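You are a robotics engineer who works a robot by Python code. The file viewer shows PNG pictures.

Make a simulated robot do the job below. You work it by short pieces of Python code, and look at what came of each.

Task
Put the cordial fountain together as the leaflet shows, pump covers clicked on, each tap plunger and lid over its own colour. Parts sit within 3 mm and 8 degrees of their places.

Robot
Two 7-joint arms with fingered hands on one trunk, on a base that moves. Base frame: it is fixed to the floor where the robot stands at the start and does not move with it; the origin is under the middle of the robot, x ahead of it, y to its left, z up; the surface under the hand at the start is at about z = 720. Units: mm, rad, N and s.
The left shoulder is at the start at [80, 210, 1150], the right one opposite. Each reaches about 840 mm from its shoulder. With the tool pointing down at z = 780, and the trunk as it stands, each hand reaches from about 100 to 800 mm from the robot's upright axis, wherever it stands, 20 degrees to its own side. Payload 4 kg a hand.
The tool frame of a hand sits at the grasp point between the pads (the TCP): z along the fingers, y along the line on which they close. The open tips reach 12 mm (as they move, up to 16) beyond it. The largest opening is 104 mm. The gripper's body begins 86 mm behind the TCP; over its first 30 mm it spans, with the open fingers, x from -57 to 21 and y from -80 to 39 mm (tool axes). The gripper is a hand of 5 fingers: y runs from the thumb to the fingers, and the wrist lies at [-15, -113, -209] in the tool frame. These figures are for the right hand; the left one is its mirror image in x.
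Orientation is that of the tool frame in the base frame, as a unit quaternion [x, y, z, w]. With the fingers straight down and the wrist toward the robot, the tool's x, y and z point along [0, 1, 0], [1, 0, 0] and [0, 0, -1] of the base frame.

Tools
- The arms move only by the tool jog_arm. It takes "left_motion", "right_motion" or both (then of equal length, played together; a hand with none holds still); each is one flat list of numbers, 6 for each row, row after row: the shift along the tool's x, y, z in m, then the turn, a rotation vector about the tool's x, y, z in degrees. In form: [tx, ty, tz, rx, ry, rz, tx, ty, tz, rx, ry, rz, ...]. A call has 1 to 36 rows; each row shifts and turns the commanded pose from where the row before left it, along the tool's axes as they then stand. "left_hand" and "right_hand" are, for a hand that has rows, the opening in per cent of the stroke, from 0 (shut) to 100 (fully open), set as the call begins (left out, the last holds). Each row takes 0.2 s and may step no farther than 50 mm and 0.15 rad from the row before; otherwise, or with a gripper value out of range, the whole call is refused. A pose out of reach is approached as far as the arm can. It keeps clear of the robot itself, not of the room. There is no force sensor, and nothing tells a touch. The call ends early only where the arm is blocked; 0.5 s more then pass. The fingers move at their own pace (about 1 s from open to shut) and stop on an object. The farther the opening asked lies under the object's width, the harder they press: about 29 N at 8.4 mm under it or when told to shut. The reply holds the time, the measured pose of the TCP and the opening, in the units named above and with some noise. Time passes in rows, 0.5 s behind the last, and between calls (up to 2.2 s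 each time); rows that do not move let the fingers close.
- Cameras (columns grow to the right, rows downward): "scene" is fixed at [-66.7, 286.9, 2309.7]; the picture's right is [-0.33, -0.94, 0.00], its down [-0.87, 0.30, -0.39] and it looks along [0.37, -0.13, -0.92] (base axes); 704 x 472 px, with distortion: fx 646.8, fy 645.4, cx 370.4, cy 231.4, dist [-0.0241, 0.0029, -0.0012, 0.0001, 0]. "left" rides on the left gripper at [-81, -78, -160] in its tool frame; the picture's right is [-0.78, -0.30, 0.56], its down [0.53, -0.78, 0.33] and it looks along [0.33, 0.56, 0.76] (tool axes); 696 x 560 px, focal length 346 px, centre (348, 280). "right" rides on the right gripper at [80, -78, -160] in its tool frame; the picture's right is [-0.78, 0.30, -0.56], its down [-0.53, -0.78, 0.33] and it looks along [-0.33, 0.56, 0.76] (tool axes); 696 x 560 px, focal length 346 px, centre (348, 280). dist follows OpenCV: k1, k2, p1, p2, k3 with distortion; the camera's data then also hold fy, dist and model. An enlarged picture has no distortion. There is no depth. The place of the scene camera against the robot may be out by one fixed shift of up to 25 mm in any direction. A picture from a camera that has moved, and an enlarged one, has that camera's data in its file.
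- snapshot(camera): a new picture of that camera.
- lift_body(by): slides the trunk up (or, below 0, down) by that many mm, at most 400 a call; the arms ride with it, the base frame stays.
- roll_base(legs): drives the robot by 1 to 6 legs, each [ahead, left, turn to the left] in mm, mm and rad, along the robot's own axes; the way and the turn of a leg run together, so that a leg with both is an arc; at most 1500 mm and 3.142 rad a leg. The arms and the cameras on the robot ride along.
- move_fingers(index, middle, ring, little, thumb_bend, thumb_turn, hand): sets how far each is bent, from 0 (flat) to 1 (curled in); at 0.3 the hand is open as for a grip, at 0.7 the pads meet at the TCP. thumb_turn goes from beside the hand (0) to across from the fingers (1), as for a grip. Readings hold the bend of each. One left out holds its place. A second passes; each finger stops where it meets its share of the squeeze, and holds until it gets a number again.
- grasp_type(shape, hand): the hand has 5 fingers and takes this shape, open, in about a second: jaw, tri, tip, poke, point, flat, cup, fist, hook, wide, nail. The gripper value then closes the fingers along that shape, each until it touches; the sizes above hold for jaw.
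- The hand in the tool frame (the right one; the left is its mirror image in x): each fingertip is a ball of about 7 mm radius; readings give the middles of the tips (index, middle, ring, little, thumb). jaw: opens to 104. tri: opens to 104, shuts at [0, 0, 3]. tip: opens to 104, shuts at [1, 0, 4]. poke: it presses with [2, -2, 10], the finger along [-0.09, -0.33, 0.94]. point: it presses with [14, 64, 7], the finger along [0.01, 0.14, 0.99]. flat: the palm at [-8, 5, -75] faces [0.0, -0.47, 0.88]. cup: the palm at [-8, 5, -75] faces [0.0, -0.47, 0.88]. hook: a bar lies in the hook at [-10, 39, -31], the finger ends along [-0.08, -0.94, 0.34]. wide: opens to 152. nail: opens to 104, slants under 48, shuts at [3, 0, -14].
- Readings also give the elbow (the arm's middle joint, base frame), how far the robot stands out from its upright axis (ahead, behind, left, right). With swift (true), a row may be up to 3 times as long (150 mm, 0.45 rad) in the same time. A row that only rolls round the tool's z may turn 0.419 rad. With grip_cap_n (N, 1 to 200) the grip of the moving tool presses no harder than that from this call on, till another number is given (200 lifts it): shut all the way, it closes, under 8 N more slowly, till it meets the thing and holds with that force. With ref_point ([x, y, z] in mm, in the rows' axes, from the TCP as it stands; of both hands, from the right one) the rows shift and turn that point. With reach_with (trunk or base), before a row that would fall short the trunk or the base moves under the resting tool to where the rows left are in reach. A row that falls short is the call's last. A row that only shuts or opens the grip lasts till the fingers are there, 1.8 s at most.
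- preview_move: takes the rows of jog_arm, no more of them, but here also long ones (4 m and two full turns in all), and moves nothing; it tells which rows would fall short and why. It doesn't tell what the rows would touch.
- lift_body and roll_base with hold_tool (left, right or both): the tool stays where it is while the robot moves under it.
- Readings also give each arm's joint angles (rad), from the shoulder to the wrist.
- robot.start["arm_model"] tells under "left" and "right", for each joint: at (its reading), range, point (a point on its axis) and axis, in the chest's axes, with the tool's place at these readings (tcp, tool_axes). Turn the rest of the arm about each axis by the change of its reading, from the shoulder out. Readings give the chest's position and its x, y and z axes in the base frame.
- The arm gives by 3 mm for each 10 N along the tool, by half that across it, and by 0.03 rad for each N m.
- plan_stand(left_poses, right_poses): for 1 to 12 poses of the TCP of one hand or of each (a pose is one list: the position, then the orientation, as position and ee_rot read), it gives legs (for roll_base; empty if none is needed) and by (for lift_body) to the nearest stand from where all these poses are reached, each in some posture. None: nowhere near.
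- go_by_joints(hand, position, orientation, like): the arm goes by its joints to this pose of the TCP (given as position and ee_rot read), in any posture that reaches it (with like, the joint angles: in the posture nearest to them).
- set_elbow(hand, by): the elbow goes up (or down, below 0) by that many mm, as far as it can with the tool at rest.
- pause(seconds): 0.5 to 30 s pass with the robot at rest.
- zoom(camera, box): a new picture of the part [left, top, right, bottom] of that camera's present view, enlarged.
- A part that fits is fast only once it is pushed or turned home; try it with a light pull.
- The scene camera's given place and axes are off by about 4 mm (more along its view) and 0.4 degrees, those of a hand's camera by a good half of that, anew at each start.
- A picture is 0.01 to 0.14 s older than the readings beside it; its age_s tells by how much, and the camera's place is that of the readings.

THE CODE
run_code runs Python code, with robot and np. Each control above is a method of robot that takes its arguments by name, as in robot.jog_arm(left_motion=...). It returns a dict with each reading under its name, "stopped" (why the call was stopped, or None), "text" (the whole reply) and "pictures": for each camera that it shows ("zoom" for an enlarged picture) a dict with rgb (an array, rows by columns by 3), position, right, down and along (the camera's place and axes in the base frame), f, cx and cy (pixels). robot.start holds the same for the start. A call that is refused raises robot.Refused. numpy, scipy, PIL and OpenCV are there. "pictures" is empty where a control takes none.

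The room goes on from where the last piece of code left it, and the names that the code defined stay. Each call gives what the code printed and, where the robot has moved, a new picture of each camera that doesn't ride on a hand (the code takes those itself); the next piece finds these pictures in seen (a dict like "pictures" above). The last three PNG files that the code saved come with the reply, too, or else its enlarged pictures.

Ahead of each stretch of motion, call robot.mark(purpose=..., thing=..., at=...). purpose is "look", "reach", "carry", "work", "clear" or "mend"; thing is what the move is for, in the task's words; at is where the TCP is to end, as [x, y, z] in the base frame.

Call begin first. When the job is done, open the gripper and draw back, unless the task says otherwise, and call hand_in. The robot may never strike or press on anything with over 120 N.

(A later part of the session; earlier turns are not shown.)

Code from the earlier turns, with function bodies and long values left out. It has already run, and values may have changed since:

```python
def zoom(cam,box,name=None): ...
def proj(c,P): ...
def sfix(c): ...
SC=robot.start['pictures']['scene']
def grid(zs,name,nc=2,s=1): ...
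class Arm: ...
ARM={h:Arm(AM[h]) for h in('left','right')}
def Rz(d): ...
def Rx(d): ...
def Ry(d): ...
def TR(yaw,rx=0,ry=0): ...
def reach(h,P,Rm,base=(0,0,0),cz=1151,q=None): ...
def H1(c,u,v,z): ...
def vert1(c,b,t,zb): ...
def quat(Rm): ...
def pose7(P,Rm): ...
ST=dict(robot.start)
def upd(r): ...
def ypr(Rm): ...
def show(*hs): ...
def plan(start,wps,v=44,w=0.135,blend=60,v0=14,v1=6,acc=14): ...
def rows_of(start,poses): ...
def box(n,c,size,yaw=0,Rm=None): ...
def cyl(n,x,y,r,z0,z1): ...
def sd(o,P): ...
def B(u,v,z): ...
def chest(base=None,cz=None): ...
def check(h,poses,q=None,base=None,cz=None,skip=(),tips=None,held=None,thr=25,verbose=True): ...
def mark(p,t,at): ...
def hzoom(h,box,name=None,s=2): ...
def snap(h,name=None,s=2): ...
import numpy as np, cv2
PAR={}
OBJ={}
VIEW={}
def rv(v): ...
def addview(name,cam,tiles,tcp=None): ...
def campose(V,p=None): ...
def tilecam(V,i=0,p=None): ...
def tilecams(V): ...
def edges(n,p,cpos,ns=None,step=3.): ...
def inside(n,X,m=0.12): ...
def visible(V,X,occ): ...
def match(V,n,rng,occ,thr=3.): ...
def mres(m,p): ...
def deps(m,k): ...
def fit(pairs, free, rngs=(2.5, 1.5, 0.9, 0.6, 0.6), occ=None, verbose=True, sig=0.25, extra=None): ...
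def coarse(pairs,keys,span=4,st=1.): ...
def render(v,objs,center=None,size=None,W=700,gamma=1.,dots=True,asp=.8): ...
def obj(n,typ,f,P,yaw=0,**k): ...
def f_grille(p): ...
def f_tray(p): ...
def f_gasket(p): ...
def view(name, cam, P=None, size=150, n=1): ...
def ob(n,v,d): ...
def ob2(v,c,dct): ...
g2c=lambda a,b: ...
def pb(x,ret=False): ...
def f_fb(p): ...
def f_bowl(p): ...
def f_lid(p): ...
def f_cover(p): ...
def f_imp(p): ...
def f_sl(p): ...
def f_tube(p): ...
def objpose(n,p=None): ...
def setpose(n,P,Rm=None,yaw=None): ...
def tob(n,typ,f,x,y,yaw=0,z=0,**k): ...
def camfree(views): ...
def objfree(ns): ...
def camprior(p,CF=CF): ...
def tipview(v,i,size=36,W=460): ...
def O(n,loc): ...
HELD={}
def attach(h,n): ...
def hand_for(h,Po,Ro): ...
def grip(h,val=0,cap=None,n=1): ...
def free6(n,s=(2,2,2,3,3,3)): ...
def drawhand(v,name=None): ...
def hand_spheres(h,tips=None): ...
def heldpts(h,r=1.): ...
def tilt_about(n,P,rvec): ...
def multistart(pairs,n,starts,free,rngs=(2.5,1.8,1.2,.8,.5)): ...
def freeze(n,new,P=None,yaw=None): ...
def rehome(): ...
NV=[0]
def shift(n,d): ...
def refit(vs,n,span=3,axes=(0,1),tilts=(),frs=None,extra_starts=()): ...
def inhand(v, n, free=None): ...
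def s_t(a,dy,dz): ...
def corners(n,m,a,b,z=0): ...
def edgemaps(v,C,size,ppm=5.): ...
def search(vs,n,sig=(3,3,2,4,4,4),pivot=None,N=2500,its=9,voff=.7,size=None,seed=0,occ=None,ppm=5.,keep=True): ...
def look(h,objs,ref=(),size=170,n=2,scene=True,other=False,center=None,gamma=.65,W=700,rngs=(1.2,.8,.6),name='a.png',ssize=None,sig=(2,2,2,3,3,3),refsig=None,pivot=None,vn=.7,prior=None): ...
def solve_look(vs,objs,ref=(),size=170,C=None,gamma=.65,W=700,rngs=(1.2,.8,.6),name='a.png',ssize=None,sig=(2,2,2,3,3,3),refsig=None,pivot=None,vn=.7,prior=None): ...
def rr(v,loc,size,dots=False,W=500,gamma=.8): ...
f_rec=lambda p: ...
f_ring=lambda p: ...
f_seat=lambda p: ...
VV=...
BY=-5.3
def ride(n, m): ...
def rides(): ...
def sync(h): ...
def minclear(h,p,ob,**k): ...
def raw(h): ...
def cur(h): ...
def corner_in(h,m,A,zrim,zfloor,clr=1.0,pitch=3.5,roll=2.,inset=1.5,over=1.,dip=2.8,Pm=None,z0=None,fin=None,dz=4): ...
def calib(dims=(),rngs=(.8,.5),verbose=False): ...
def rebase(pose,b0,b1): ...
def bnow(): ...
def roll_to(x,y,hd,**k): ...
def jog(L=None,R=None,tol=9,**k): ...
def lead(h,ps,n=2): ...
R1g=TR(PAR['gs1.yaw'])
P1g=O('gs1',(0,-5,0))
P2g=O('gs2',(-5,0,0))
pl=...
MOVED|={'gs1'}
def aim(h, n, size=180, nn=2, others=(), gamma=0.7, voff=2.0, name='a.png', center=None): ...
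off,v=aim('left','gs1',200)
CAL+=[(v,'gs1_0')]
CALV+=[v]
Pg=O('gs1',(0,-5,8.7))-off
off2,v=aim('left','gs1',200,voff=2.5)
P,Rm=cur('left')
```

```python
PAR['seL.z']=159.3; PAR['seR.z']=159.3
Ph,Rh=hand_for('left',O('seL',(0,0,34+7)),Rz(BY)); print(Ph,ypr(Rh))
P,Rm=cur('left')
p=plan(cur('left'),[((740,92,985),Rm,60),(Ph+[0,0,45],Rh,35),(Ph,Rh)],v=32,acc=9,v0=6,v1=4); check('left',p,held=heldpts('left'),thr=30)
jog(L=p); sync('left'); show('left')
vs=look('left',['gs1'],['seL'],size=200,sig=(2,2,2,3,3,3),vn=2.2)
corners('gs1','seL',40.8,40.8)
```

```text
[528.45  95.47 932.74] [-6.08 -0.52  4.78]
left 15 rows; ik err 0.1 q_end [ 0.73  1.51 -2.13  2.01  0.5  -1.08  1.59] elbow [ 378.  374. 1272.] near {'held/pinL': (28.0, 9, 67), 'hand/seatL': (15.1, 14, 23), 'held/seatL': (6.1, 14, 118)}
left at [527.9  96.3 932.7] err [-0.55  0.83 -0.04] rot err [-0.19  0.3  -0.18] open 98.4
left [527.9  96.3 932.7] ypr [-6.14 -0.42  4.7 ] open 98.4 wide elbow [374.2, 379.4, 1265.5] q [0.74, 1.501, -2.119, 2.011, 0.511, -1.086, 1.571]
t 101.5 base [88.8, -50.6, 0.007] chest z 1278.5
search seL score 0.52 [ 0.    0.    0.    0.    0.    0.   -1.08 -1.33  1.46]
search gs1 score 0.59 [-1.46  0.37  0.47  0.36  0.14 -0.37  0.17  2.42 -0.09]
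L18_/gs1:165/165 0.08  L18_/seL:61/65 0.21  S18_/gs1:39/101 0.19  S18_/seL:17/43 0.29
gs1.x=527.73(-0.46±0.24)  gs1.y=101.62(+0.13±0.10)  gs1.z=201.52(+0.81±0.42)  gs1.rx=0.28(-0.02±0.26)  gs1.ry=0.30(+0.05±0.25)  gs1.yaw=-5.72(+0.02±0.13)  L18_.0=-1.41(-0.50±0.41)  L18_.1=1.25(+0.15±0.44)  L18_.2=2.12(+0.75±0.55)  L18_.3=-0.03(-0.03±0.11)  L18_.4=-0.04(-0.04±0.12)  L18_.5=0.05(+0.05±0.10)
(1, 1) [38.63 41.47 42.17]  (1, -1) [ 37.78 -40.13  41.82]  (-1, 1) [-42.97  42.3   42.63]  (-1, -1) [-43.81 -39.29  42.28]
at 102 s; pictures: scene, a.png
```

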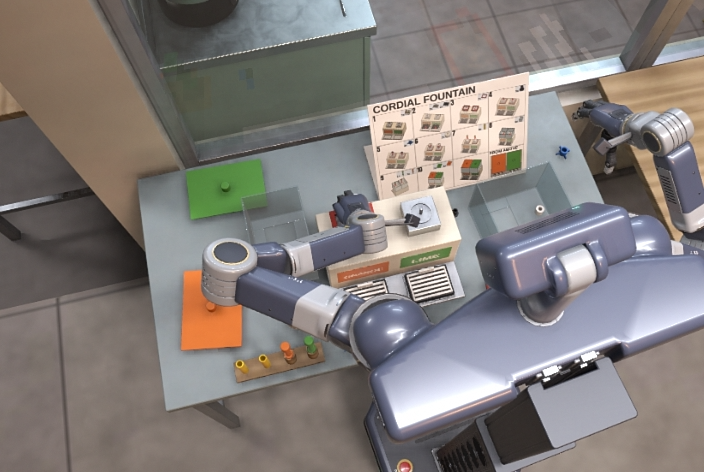

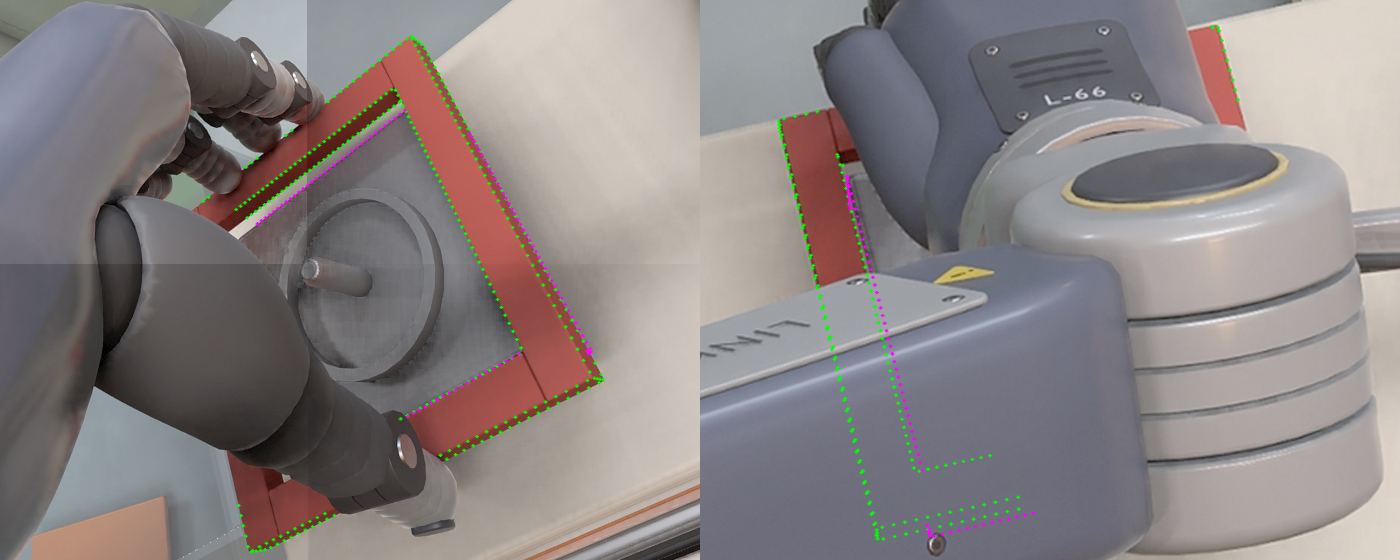

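```python
PAR.update({'RG.h':4.,'RG.tr':2.6,'RG.pin':26.})
f_ring=lambda p:[('t',0,0,p['RG.ro'],p['RG.ri'],0,p['RG.h'],'tb'),('t',0,0,p['RG.pr'],0,0,p['RG.pin']-1.4,'bv'),('t',0,0,p['RG.tr'],0,p['RG.pin']-1.4,p['RG.pin'],'t')]
for k in'LR': OBJ['rg'+k]['f']=f_ring
for n in('rgL','rgR'): PAR[n+'.z']=192; PAR[n+'.x']-=1.4; PAR[n+'.y']+=.3
RP=[(v,n) for n in('rgL','rgR') for v in VV[n]]
for n in('rgL','rgR'): search(VV[n],n,sig=(1,1,1.5,0,0,0),voff=0.001,ppm=10,N=800,keep=False,occ=[n])
fr={f'{n}.{k}':1 for n in('rgL','rgR') for k in'xyz'}; fr.update({k:.4 for k in PAR if k[:3]=='RG.'})
fit(RP,fr,rngs=(.6,.45,.35),occ=['rgL','rgR'])
print([ (n,objpose(n)[0]) for n in('seL','seR','rgL','rgR')])
grid([render(v,[n],size=68,W=400,gamma=.8,asp=1) for v,n in RP[:4]],'a.png',nc=4)
```

```text
search rgL score 0.60 [-0.55  0.31  0.04  0.    0.    0.   -0.    0.   -0.   -0.    0.   -0.  ]
search rgR score 0.66 [-0.24  0.29  0.74  0.    0.    0.    0.   -0.   -0.  ]
R0/rgL:163/184 0.13  L1/rgL:156/184 0.11  S1/rgL:142/184 0.14  R1/rgR:157/163 0.10  S1/rgR:142/184 0.10
rgL.x=530.05(-0.77±0.15)  rgL.y=100.45(+0.32±0.07)  rgL.z=193.93(+1.90±0.33)  rgR.x=515.60(-0.21±0.08)  rgR.y=-58.64(+0.02±0.05)  rgR.z=194.08(+1.33±0.27)  RG.ro=27.18(-0.36±0.05)  RG.ri=23.86(-0.30±0.04)  RG.h=4.58(+0.58±0.16)  RG.pr=3.93(-0.02±0.04)  RG.pin=25.98(-0.02±0.24)  RG.tr=2.53(-0.07±0.08)
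[('seL', array([530.22, 100.3 , 878.34])), ('seR', array([515.12, -58.6 , 878.34])), ('rgL', array([530.05, 100.45, 912.98])), ('rgR', array([515.6 , -58.64, 913.12]))]
at 102 s; pictures: a.png
```

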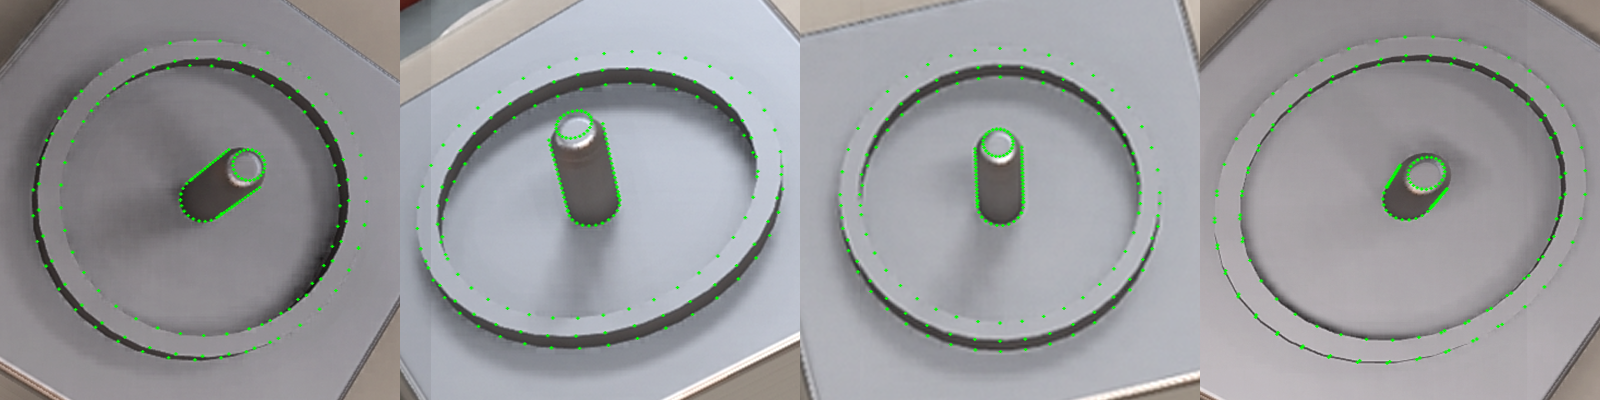

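```python
for k in'LR':
    PAR['rg'+k+'.z']=194.; PAR['se'+k+'.z']=194.-PAR['SE.h']-.02
    for a in'xy': PAR[f'se{k}.{a}']=PAR[f'rg{k}.{a}']=.75*PAR[f'rg{k}.{a}']+.25*PAR[f'se{k}.{a}']
    PAR[f'se{k}.yaw']=BY
def armspheres():
    c,Rb=chest(); out=[]
    for h in('left','right'):
        ps=ARM[h].fk(np.array(ST[h+'_joint angles']),True)[2]@Rb.T+c
        out+=[(*(ps[4]+(ps[5]-ps[4])*t),40) for t in np.linspace(0,1,10)]+[(*ps[3],66),(*(ps[3]+ps[4])/2,48),(*ps[5],50)]+[(*(ps[1]+(ps[3]-ps[1])*t),56) for t in np.linspace(0,1,9)]+[(*ps[0],95)]
    out+=[(*(c+Rb@[x,y,z]),r) for x,y,z,r in[(20,-100,20,110),(20,0,20,110),(20,100,20,110),(60,-60,230,85),(60,60,230,85),(60,0,230,85)]]
    return np.array(out)
_addview=addview
def addview(name,cam,tiles,tcp=None):
    V=_addview(name,cam,tiles,tcp); V['arms']=armspheres() if cam=='scene' else None; return V
_visible=visible
def visible(V,X,occ):
    vis=_visible(V,X,occ)
    if V.get('arms') is not None:
        d=campose(V)[0]-X; Dd=np.linalg.norm(d,axis=1); d/=Dd[:,None]
        for s in V['arms']:
            t=np.clip(((s[:3]-X)*d).sum(1),0,Dd); vis&=np.linalg.norm(X+d*t[:,None]-s[:3],axis=1)>s[3]
    return vis
VIEW['S18_']['arms']=armspheres()
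search(['L18_']*2,'rgL',sig=(0,)*6,voff=1,N=600,its=6,ppm=8,keep=False)
fr={**free6('gs1'),**{f'L18_.{i}':s for i,s in enumerate([1.5]*3+[.12]*3)}}
fit([('L18_','gs1'),('L18_','rgL'),('L18_','seL'),('S18_','gs1')],fr,rngs=(1.2,.8,.5)); corners('gs1','seL',40.8,40.8)
grid([render('L18_',['gs1','rgL','seL'],W=700,size=150)],'a.png',nc=1)
```

```text
search rgL score 0.59 [ 0.    0.    0.    0.    0.    0.    1.03 -0.33 -1.71  0.83 -0.48 -1.46]
L18_/gs1:164/164 0.08  L18_/rgL:110/151 0.32  L18_/seL:44/47 0.21  S18_/gs1:32/32 0.19
gs1.x=528.44(+0.71±0.19)  gs1.y=101.48(-0.14±0.10)  gs1.z=200.82(-0.70±0.35)  gs1.rx=0.22(-0.06±0.26)  gs1.ry=0.41(+0.12±0.25)  gs1.yaw=-5.70(+0.01±0.13)  L18_.0=-0.67(+0.74±0.38)  L18_.1=1.15(-0.10±0.42)  L18_.2=1.16(-0.96±0.43)  L18_.3=-0.01(+0.02±0.11)  L18_.4=-0.07(-0.02±0.11)  L18_.5=0.04(-0.00±0.10)
(1, 1) [39.34 41.42 40.81]  (1, -1) [ 38.76 -40.18  40.56]  (-1, 1) [-42.26  41.99  41.43]  (-1, -1) [-42.83 -39.61  41.18]
at 102 s; pictures: a.png
```

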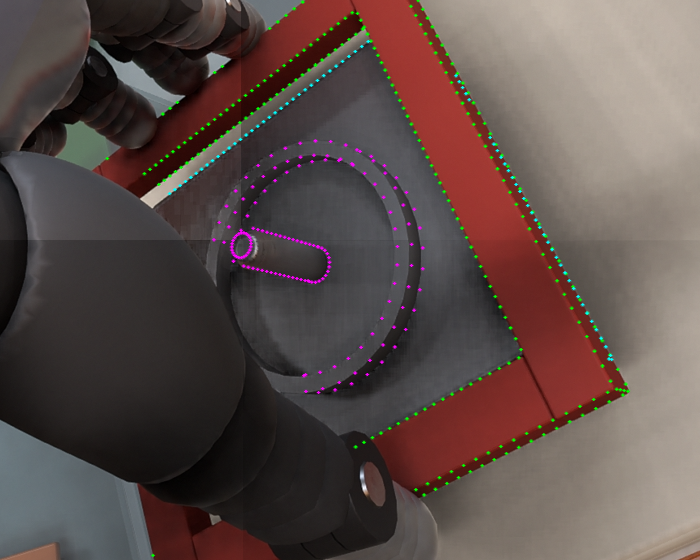

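```python
def addtile(v,P,size):
    V=VIEW[v]; c=dict(V['tiles'][0]); cam=V['cam']
    full=robot.snapshot(camera=cam)['pictures'][cam] if cam!='scene' else sfix(SC)
    uv=proj(full,P)[0]; w=size*full['f']/np.dot(np.array(P)-full['position'],full['along']); h=w*.8
    t=zoom(cam,np.clip([uv[0]-w/2,uv[1]-h/2,uv[0]+w/2,uv[1]+h/2],0,[696,560,696,560])); t['sm']=cv2.GaussianBlur(np.sqrt(t['rgb'].astype(np.float32))*16,(0,0),1.3); V['tiles'].append(t)
addtile('L18_',O('rgL',(0,0,4)),78)
old=objpose('rgL'); search(['L18_'],'rgL',sig=(1.5,1.5,2,0,0,0),ppm=9,N=1500); fit([('L18_','rgL')],free6('rgL',(2,2,2,.1,.1,.01)),rngs=(.7,.5,.4)); d=objpose('rgL')[0]-old[0]; print(d)
grid([render('L18_',['rgL'],W=700,size=76,gamma=.7,dots=k) for k in(True,False)],'a.png'); setpose('rgL',*old)
```

```text
search rgL score 0.66 [-0.44  0.07  1.26  0.    0.    0.  ]
L18_/rgL:122/149 0.12
rgL.x=529.50(-0.16±0.30)  rgL.y=100.40(-0.09±0.24)  rgL.z=195.65(+0.39±0.56)  rgL.rx=-0.00(-0.00±0.10)  rgL.ry=-0.00(-0.00±0.10)  rgL.yaw=-5.32(-0.00±0.01)
[-0.6  -0.01  1.65]
at 102 s; pictures: a.png
```

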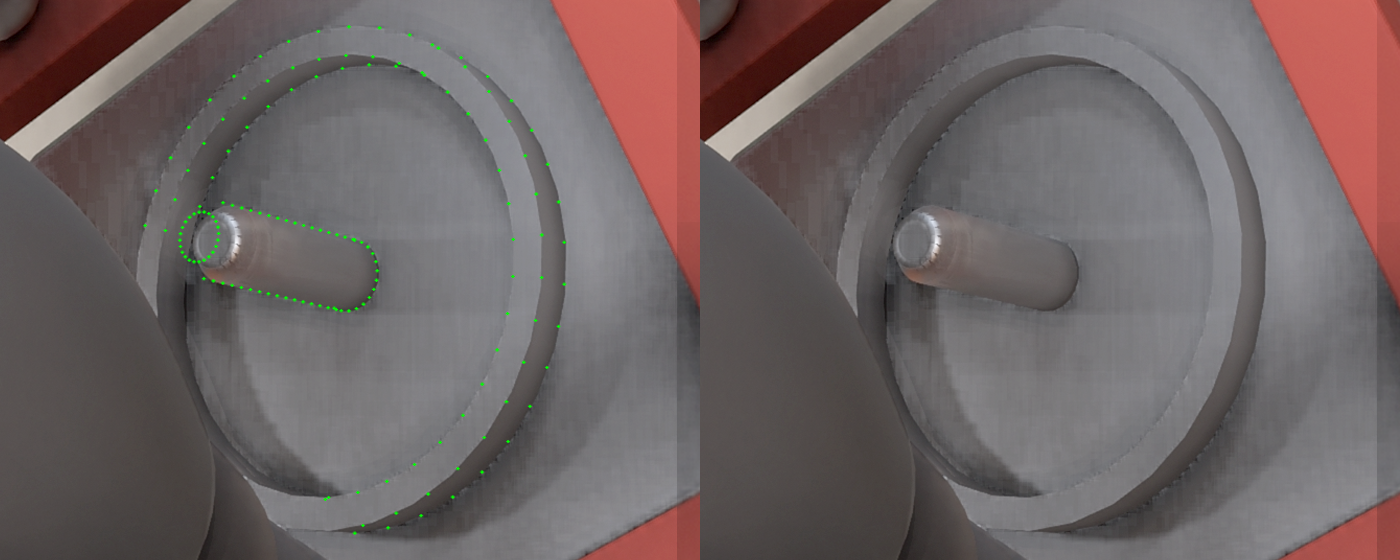

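```python
PAR['RG.pin']=23.6
shift('gs1',(.1,-.45,-.8)); attach('left','gs1')
Ro=Rz(BY); ps=[hand_for('left',O('seL',(0,0,34+z)),Ro) for z in(4,2.5,.5,-2,-5,-9)]
jog(L=ps); sync('left')
vs=look('left',['gs1'],['rgL'],size=170,sig=(1.5,1.5,2,3,3,2),vn=1.8,scene=False,center=O('rgL',(0,0,0)))
corners('gs1','seL',40.8,40.8)
```

```text
left at [530.9  95.2 917.6] err [ 1.51 -0.53  0.08] rot err [ 0.22  0.41 -0.4 ] open 88.1
search rgL score 0.58 [ 0.    0.    0.    0.    0.    0.   -0.17  1.61 -0.32 -0.98  1.12  0.96]
search gs1 score 0.46 [ -0.68   1.32   0.5   -1.85 -12.52   2.07]
L19_/gs1:84/136 0.19  L19_/rgL:98/102 0.13
gs1.x=531.94(+0.99±0.53)  gs1.y=100.24(-0.97±0.38)  gs1.z=184.77(-0.63±1.00)  gs1.rx=-1.11(+0.47±1.03)  gs1.ry=-14.49(-1.83±1.29)  gs1.yaw=-3.58(-0.36±0.40)  L19_.0=-0.13(+1.02±0.46)  L19_.1=1.79(-0.94±0.44)  L19_.2=-0.54(-1.18±0.67)  L19_.3=-0.01(-0.01±0.12)  L19_.4=0.01(+0.01±0.11)  L19_.5=-0.01(-0.01±0.12)
(1, 1) [40.12 41.99 35.05]  (1, -1) [ 42.53 -39.58  35.33]  (-1, 1) [-38.83  39.58  14.57]  (-1, -1) [-36.42 -41.99  14.85]
at 103 s; pictures: scene, a.png
```

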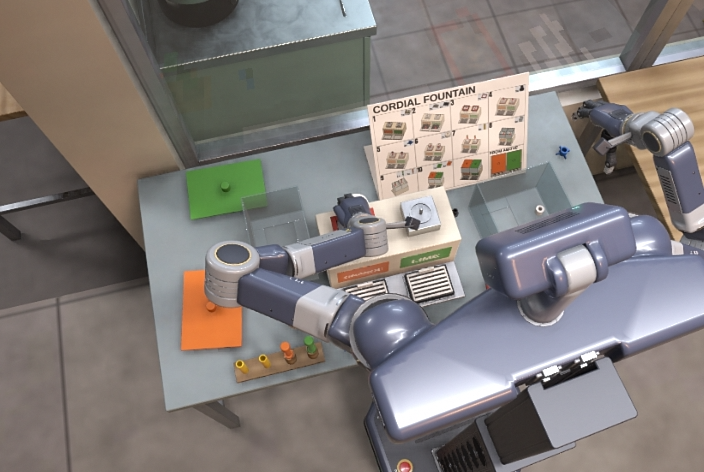

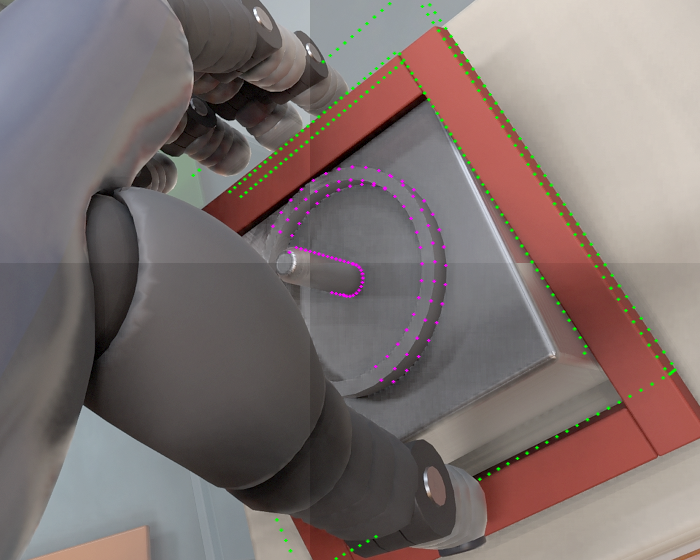

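```python
del HELD['left']; print(ST['left_fingertips'])
view('Lx','left',O('seL',(0,0,20)),230,2); view('Sx','scene',O('seL',(0,0,20)),150,1)
for i in range(3): PAR[f'Lx.{i}']=PAR[f'L19_.{i}']
setpose('gs1',O('seL',(-2,0,14)),rv([0,-10,0])@Rz(BY))
search(['Lx'],'gs1',sig=(3,2,6,4,7,2),N=4000,its=11,occ=['gs1'])
fit([('Lx','gs1'),('Sx','gs1')],free6('gs1'),rngs=(1.2,.8,.6)); corners('gs1','seL',40.8,40.8)
grid([render('Lx',['gs1','seL'],W=800,size=200,center=O('seL',(0,0,20))),render('Sx',['gs1','seL'],W=800,size=150,center=O('seL',(0,0,20)))],'a.png')
```

```text
[[-5.8, 52.6, 4.3], [10.8, 51.4, 5.2], [27.4, 52.3, 0.4], [42.2, 47.9, -14.9], [0.1, -54.3, 1.7]]
search gs1 score 0.66 [ -8.14   0.35   7.69  -2.11 -11.82  -0.48]
Lx/gs1:150/174 0.15  Sx/gs1:22/26 0.33
gs1.x=520.13(+0.17±0.13)  gs1.y=101.11(+0.16±0.13)  gs1.z=181.46(-0.05±0.24)  gs1.rx=-1.63(+0.59±0.45)  gs1.ry=-21.35(+0.46±0.67)  gs1.yaw=-5.38(+0.22±0.15)
(1, 1) [28.01 40.47 36.79]  (1, -1) [ 27.99 -41.13  36.26]  (-1, 1) [-47.96  40.68   7.01]  (-1, -1) [-47.98 -40.92   6.47]
at 103 s; pictures: a.png
```

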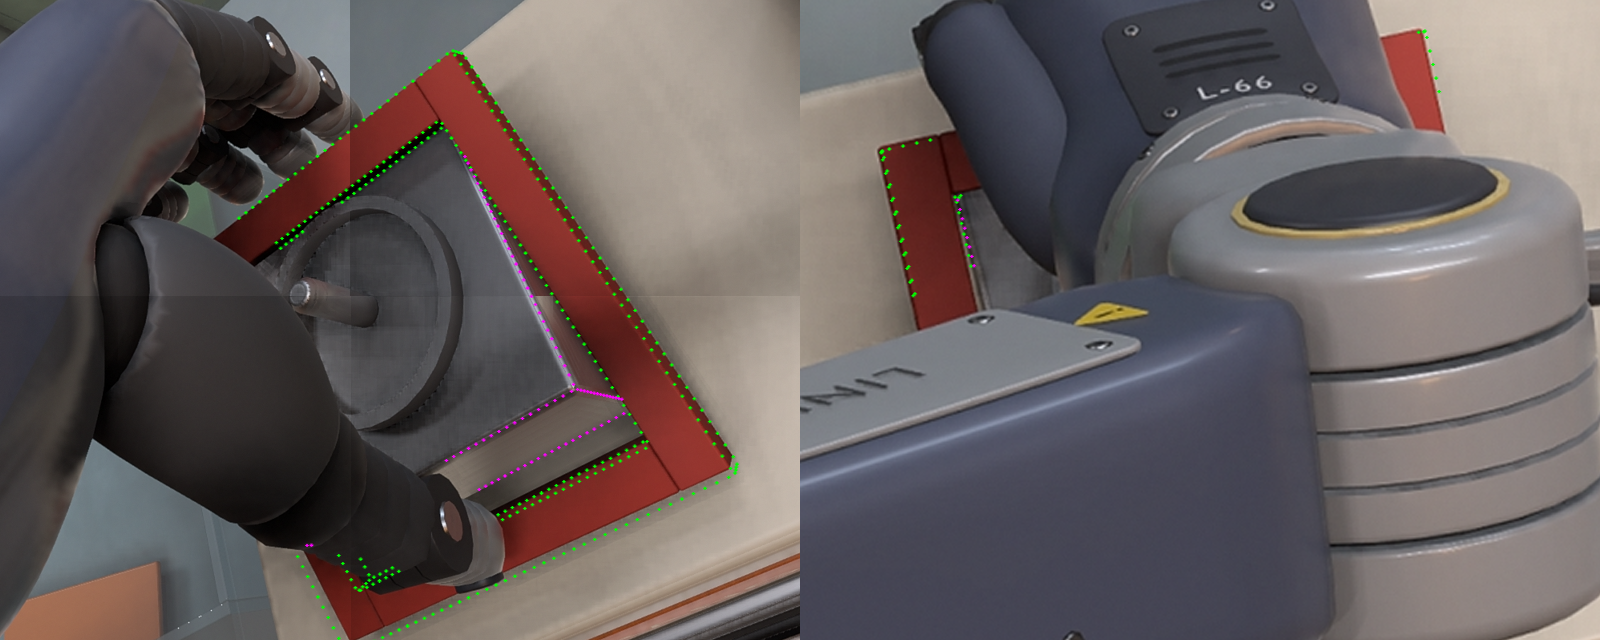

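```python
shift('gs1',(0,0,-1.))
Pgs,Rgs=objpose('gs1'); offL=np.array([PAR[f'L19_.{i}'] for i in range(3)])
Rg=Rgs@TR(-90); Pg=O('gs1',(-6,0,4.8))-offL
P,Rm=cur('left')
p=plan(cur('left'),[(P+[0,0,42],Rm,20),(Pg+Rgs[:,2]*38+[8,0,8],Rg)],v0=8,v1=8)
tipsW=[[-6,67,-2],[11,67,-1],[28,67,-5],[43,65,-25],[0,-68,-3]]
q=check('left',p,tips=tipsW,thr=20); check('left',plan(p[-1],[(Pg,Rg)],v=14),q=q,tips=tipsW,thr=20)
jog(L=p,dry=True)
```

```text
left 16 rows; ik err 0.0 q_end [ 0.82  1.86 -2.4   1.88  0.06  0.22  0.77] elbow [ 347.  380. 1376.] near {}
left 4 rows; ik err 0.1 q_end [ 0.8   1.71 -2.44  1.78  0.02  0.19  0.72] elbow [ 361.  383. 1333.] near {'hand/seatL': (11.6, 3, 49), 'hand/base': (15.8, 3, 23)}
every row is in reach
left fingertips at the last pose, as now bent (base frame): [[497.0, 50.0, 940.0], [513.0, 49.0, 946.0], [526.0, 47.0, 955.0], [535.0, 50.0, 975.0], [512.0, 156.0, 944.0]]
at 103 s; pictures: scene
```

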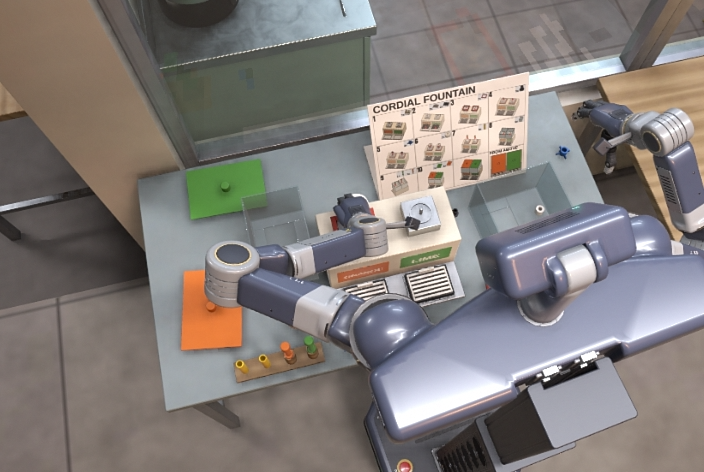

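```python
mark('mend','gasket',Pg)
jog(L=p,lh=80); show('left')
off,v=aim('left','gs1',200,voff=2.5,others=['seL']); print(off)
```

```text
left at [506.8 100.7 946.6] err [-0.32 -0.34  0.91] rot err [-0.09 -0.04  0.11] open 119.6
left [506.8 100.7 946.6] ypr [-95.27   0.34  21.43] open 119.6 wide elbow [214.5, 400.4, 1104.4] q [1.272, 0.949, -1.681, 1.876, 1.391, -1.072, -1.283]
t 108.4 base [88.8, -50.6, 0.007] chest z 1280.6
search gs1 score 0.68 [ 0.05 -0.94 -0.61  0.    0.    0.  ]
L20_/gs1:173/179 0.18  L20_/seL:76/111 0.14
L20_.0=0.13(+0.19±0.30)  L20_.1=0.77(-0.16±0.31)  L20_.2=0.34(-0.26±0.35)  L20_.3=-0.02(-0.02±0.08)  L20_.4=0.01(+0.01±0.09)  L20_.5=0.05(+0.05±0.07)
[0.13 0.77 0.34]
at 108 s; pictures: scene, a.png
```

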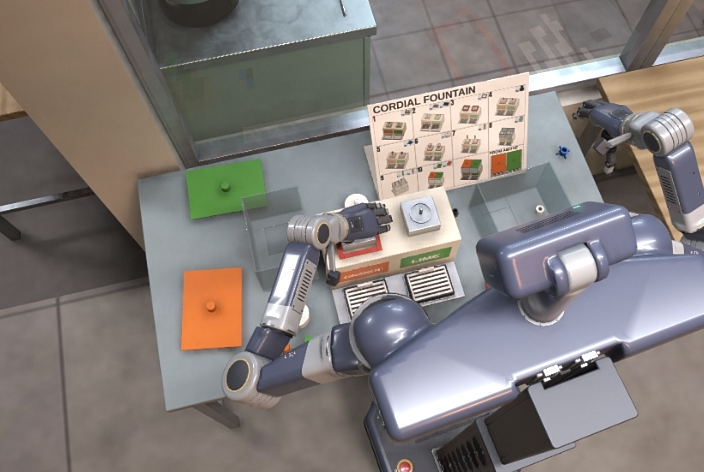

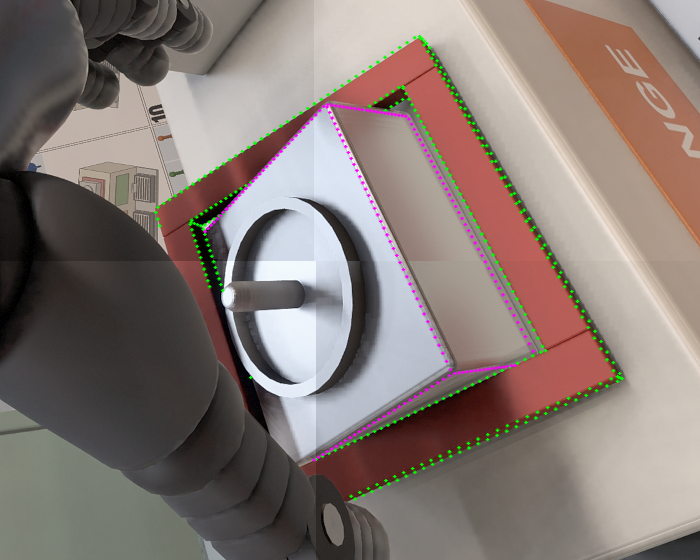

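```python
addtile(v,O('seL',(-40,40,17)),60); addtile(v,O('seL',(-40,-40,17)),60); addtile(v,O('rgL',(0,0,5)),75)
fit([(v,'rgL')],{f'{v}.{i}':s for i,s in enumerate([1.,1.,1.,.1,.1,.1])},rngs=(1,.7,.5))
fit([(v,'gs1')],{**free6('gs1'),'GS.o':.01,'GS.i':.5},rngs=(1,.7,.4)); corners('gs1','seL',40.6,40.6)
grid([render(v,['seL','gs1','rgL'],W=520,size=50,center=O('seL',c),gamma=.8,asp=1,dots=d) for d in(False,True) for c in((-40,40,17),(-40,-40,17),(-15,0,36))],'a.png',nc=3)
```

```text
L20_/rgL:110/168 0.23
L20_.0=0.84(+0.70±0.51)  L20_.1=1.18(+0.41±0.42)  L20_.2=0.02(-0.32±0.54)  L20_.3=0.00(+0.02±0.09)  L20_.4=0.01(-0.00±0.09)  L20_.5=0.07(+0.02±0.10)
L20_/gs1:146/176 0.21
gs1.x=520.57(+0.44±0.46)  gs1.y=101.59(+0.47±0.26)  gs1.z=180.32(-0.14±0.66)  gs1.rx=-1.96(-0.33±0.58)  gs1.ry=-20.69(+0.66±0.55)  gs1.yaw=-5.37(+0.02±0.17)  GS.o=103.82(-0.00±0.01)  GS.i=81.35(+0.13±0.21)
(1, 1) [28.41 40.84 34.89]  (1, -1) [ 28.31 -40.36  34.91]  (-1, 1) [-47.51  40.93   6.08]  (-1, -1) [-47.6  -40.27   6.1 ]
at 108 s; pictures: a.png
```

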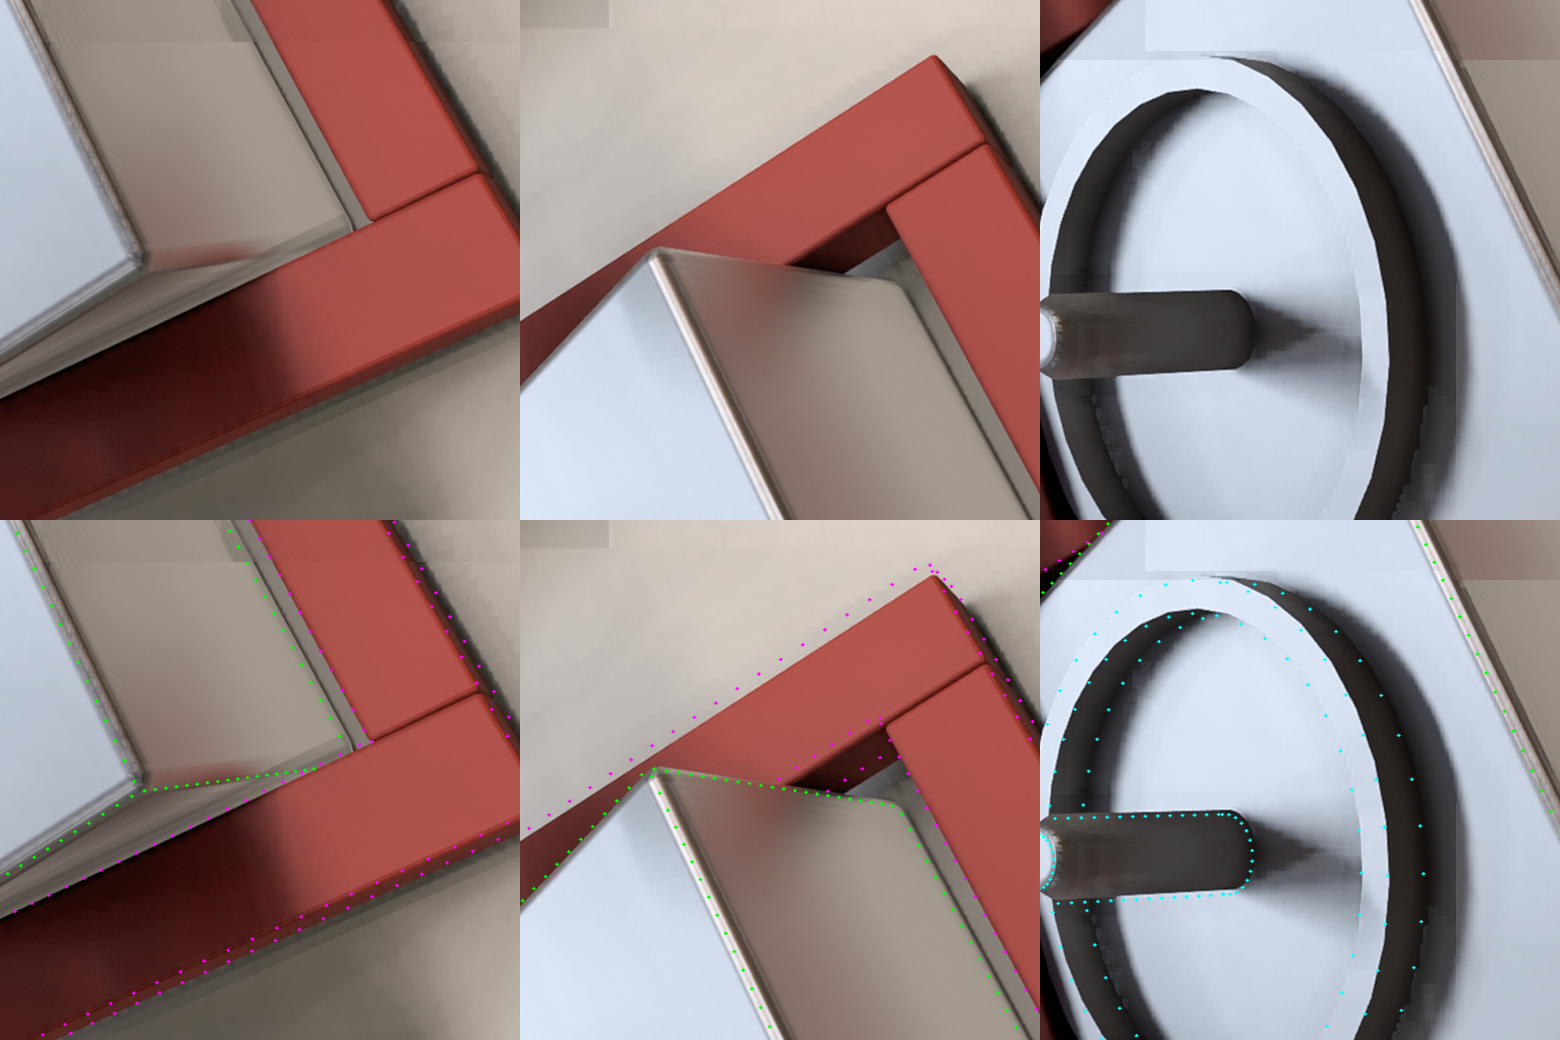

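```python
PAR['SE.s']=79.3; PAR['SE.h']=35.; PAR['seL.z']=PAR['seR.z']=194-35-.02
fit([(v,'gs1')],free6('gs1'),rngs=(1.5,1,.7,.4))
off=np.array([PAR[f'{v}.{i}'] for i in range(3)])
Pgs,Rgs=objpose('gs1'); Rg=Rgs@TR(-90); Pg=O('gs1',(-6,0,5.0))-off
jog(L=plan(cur('left'),[(Pg+Rgs[:,2]*16,Rg,8),(Pg,Rg)],v=14,v0=8,v1=3))
grip('left',60,cap=15)
vs=look('left',['gs1'],['rgL'],size=170,sig=(1.5,1.5,2,3,3,2),vn=1.5,scene=True,center=O('rgL',(-10,0,-10)))
corners('gs1','seL',40.6,40.6)
```

```text
L20_/gs1:173/174 0.10
gs1.x=521.36(+0.79±0.30)  gs1.y=101.39(-0.20±0.22)  gs1.z=179.46(-0.85±0.50)  gs1.rx=-1.86(+0.10±0.48)  gs1.ry=-21.87(-1.19±0.26)  gs1.yaw=-5.50(-0.14±0.14)
left at [513.8 100.5 900.1] err [ 0.68 -0.4  -0.78] rot err [0.15 0.51 0.19] open 119.6
left open 98.2 tips [[-6.4, 56.7, 3.3], [10.9, 55.7, 4.5], [27.0, 56.3, -0.3], [41.4, 50.3, -15.6], [1.1, -59.8, 0.8]] at [511.6 101.  902.1]
search rgL score 0.66 [ 0.    0.    0.    0.    0.    0.    1.46 -0.07 -1.73]
search gs1 score 0.78 [ 1.72 -1.05 -1.13  0.23 -0.32  0.47 -0.66  1.08 -0.07]
L21_/gs1:134/136 0.11  L21_/rgL:34/37 0.20  S21_/gs1:94/95 0.15
gs1.x=522.93(-0.15±0.14)  gs1.y=100.33(-0.01±0.14)  gs1.z=178.59(+0.25±0.32)  gs1.rx=-2.01(-0.54±0.32)  gs1.ry=-21.95(+0.26±0.29)  gs1.yaw=-5.20(-0.11±0.12)  L21_.0=0.34(-0.46±0.38)  L21_.1=1.30(+0.29±0.38)  L21_.2=-0.68(+1.12±0.40)  L21_.3=0.03(+0.03±0.11)  L21_.4=-0.02(-0.02±0.11)  L21_.5=-0.03(-0.03±0.10)
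(1, 1) [30.44 39.92 34.83]  (1, -1) [ 30.58 -41.28  34.85]  (-1, 1) [-44.83  39.79   4.36]  (-1, -1) [-44.69 -41.41   4.38]
at 111 s; pictures: scene, a.png
```

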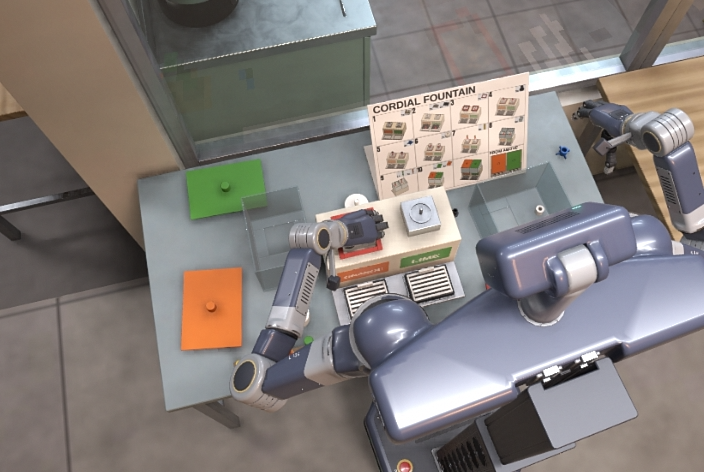

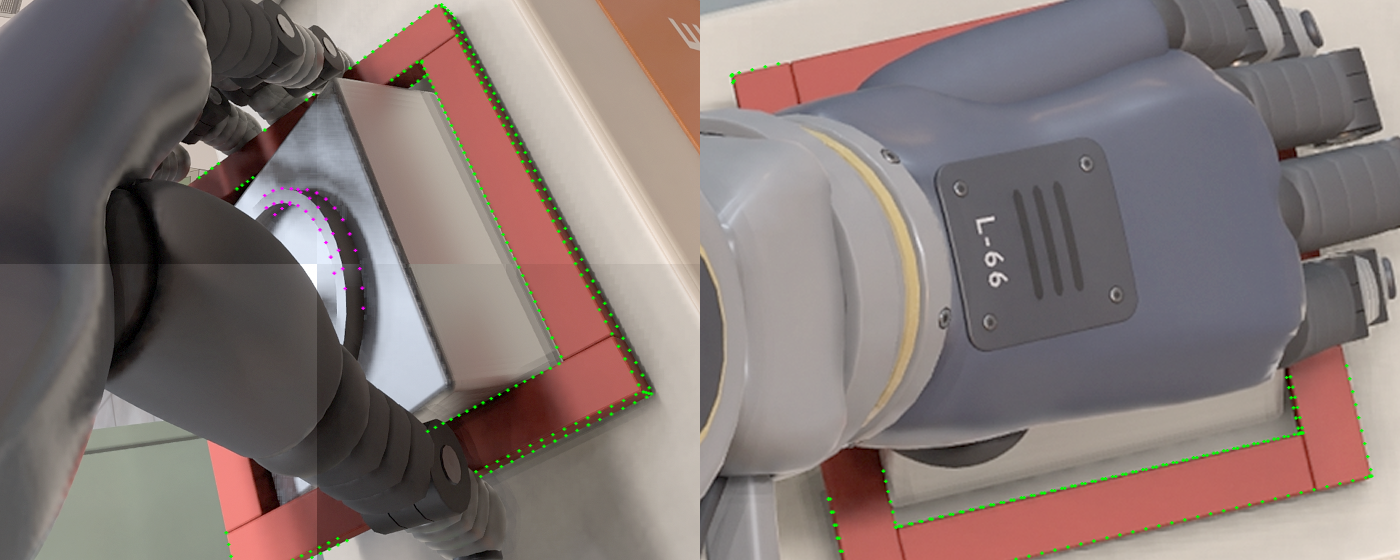

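```python
attach('left','gs1'); print(HELD['left'][1])
def gpose(h,seat,nx,nz,th,y=0):
    Ps,Rs=objpose(seat); Ro=Rs@Ry(-th); return hand_for(h,Ps+Rs@[nx,y,nz]-Ro@[-40.65,0,0],Ro)
ps=[gpose('left','seL',*a) for a in[(-46,8,20.5),(-47.5,14,16.5),(-47.5,21,11.5),(-46,26,8.2),(-43,27.5,7),(-40.5,28,6.5),(-38.8,28,6.3),(-38.8,28,4.5),(-38.8,28,2.3),(-39.2,27,.5),(-39.8,24,0)]]
jog(L=ps); sync('left')
vs=look('left',['gs1'],['rgL'],size=170,sig=(1.5,1.5,2,3,4,2),vn=1.5,scene=True,center=O('rgL',(-10,0,-10)))
corners('gs1','seL',40.6,40.6)
```

```text
[ 8.85 -0.39  8.39]
left at [522.7 100.7 907.9] err [ 0.59 -0.09 -2.53] rot err [-0.03  0.02 -0.33] open 95.3
search rgL score 0.72 [ 0.    0.    0.    0.    0.    0.    0.65  1.09 -0.31]
search gs1 score 0.90 [-0.76  0.13  1.17 -0.2   1.15  0.29  0.1   0.32  0.08]
L22_/gs1:130/130 0.11  L22_/rgL:74/83 0.08  S22_/gs1:113/113 0.12  S22_/rgL:94/103 0.13
gs1.x=530.60(-0.16±0.17)  gs1.y=100.26(-0.10±0.14)  gs1.z=182.00(+0.38±0.36)  gs1.rx=-0.37(-0.16±0.25)  gs1.ry=1.06(-0.10±0.29)  gs1.yaw=-5.17(-0.04±0.11)  L22_.0=0.62(-0.13±0.37)  L22_.1=1.32(-0.09±0.36)  L22_.2=0.23(+0.45±0.40)  L22_.3=0.01(+0.01±0.11)  L22_.4=0.01(+0.01±0.11)  L22_.5=-0.02(-0.02±0.10)
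(1, 1) [41.02 40.58 21.97]  (1, -1) [ 41.21 -40.62  22.63]  (-1, 1) [-40.17  40.4   23.41]  (-1, -1) [-39.98 -40.8   24.07]
at 114 s; pictures: scene, a.png
```

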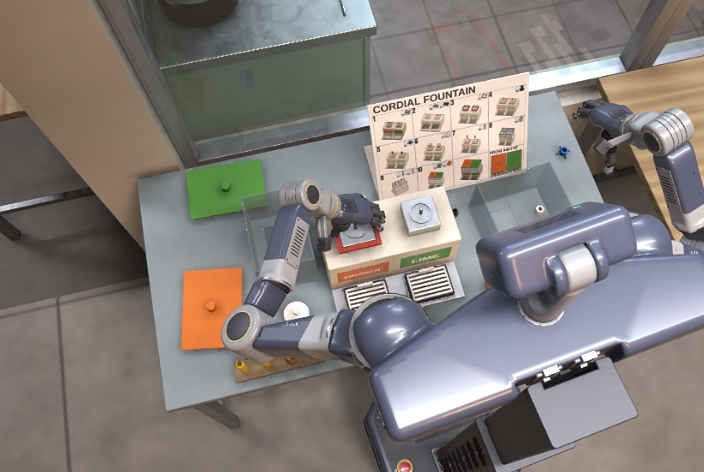

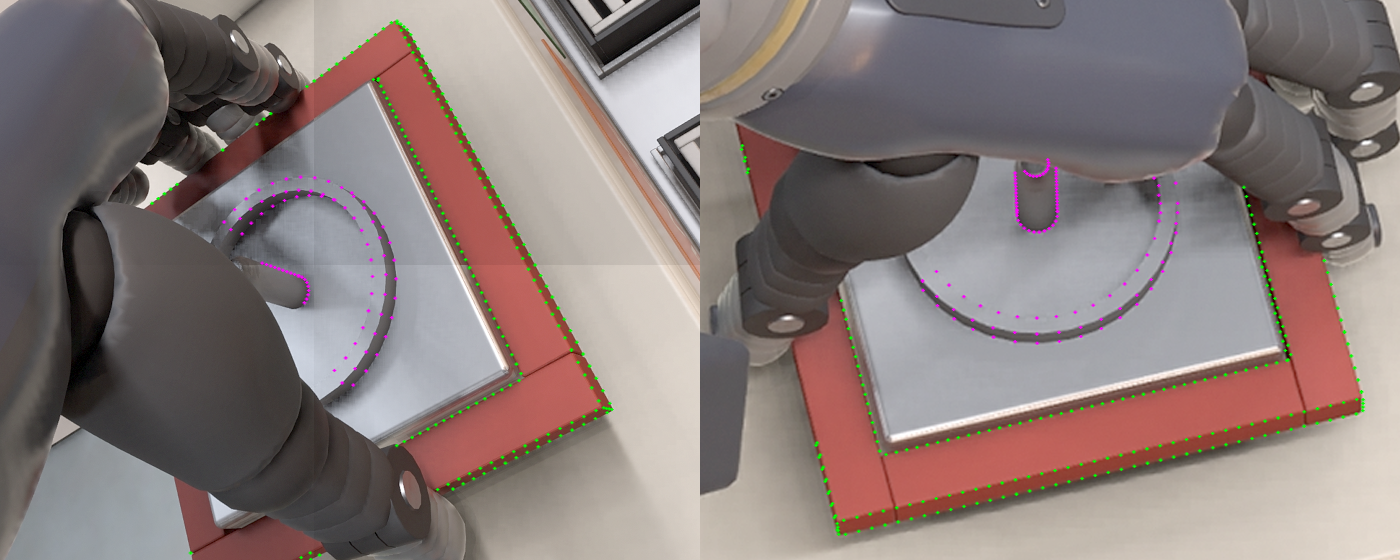

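```python
attach('left','gs1'); mark('carry','gasket',O('seL',(0,0,12)))
ps=[hand_for('left',O('seL',(0,0,z)),Rz(BY)) for z in(19,14,9,5.5,3.5)]
jog(L=ps); grip('left',80); del HELD['left']; setpose('gs1',O('seL',(0,0,0)),yaw=BY)
mark('reach','gasket',O('gs2',(0,0,10)))
P,Rm=cur('left'); R2g=TR(PAR['gs2.yaw']-90); P2g=O('gs2',(-6,0,0))
p=plan(cur('left'),[(P+[0,0,62],Rm,30),((375,-60,965),TR(-98),90),(P2g+[0,0,130],R2g,60),(P2g+[0,0,40],R2g)],v0=10,v1=7); q=check('left',p,thr=25); check('left',plan(p[-1],[(P2g+[0,0,10],R2g)]),q=q)
jog(L=p); show('left')
MOVED|={'gs2'}
off,v=aim('left','gs2',200); print(off)
vs=look('scene',['gs1'],scene=False,n=1,size=130,sig=(1.5,1.5,1,0,0,2),prior=(1,1,.2,.3,.3,2),name='b.png'); corners('gs1','seL',40.6,40.6)
```

```text
left at [521.8 102.1 890.9] err [-0.27  1.27  2.67] rot err [-0.56 -0.07  0.02] open 97.5
left open 123.1 tips [[-5.9, 67.6, -2.3], [10.5, 68.2, -2.0], [28.0, 68.4, -5.6], [43.3, 63.6, -22.5], [-0.2, -67.5, -3.0]] at [522.2 101.7 887.6]
left 17 rows; ik err 0.1 q_end [-0.08  0.64 -1.69  1.29  0.91 -0.66 -0.39] elbow [ 349.  167. 1041.] near {'hand/base': (13.0, 0, 30), 'hand/seatL': (11.7, 0, 49), 'hand/pinL': (21.9, 0, 46)}
left 3 rows; ik err 0.0 q_end [-0.13  0.62 -1.69  1.18  0.97 -0.58 -0.46] elbow [ 344.  159. 1037.] near {'hand/table': (5.2, 2, 30)}
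left at [ 297.  -231.3  760.2] err [-0.14  0.31  1.16] rot err [ 0.34 -0.04  0.05] open 123.1
left [ 297.  -231.3  760.2] ypr [-103.7     0.12   -0.01] open 123.1 wide elbow [343.0, 168.0, 1037.0] q [-0.091, 0.628, -1.665, 1.281, 0.897, -0.672, -0.393]
t 120.1 base [88.8, -50.6, 0.007] chest z 1281.5
search gs2 score 0.88 [-2.2  -1.6  -0.27  0.    0.    0.  ]
L23_/gs2:175/175 0.10
L23_.0=2.30(+0.09±0.35)  L23_.1=1.63(+0.02±0.31)  L23_.2=0.28(+0.01±0.36)  L23_.3=-0.01(-0.01±0.09)  L23_.4=-0.00(-0.00±0.09)  L23_.5=-0.03(-0.03±0.07)
[2.3  1.63 0.28]
search gs1 score 0.87 [ 0.09  0.37 -0.61  0.    0.    0.06]
S24_/gs1:194/194 0.14
gs1.x=530.34(+0.16±0.11)  gs1.y=100.77(-0.02±0.07)  gs1.z=158.40(+0.02±0.20)  gs1.rx=0.03(+0.03±0.23)  gs1.ry=-0.40(-0.40±0.17)  gs1.yaw=-5.21(+0.04±0.09)
(1, 1) [40.75 41.04 -0.25]  (1, -1) [ 40.88 -40.16  -0.35]  (-1, 1) [-40.45  40.91  -0.81]  (-1, -1) [-40.32 -40.29  -0.91]
at 120 s; pictures: scene, a.png, b.png
```

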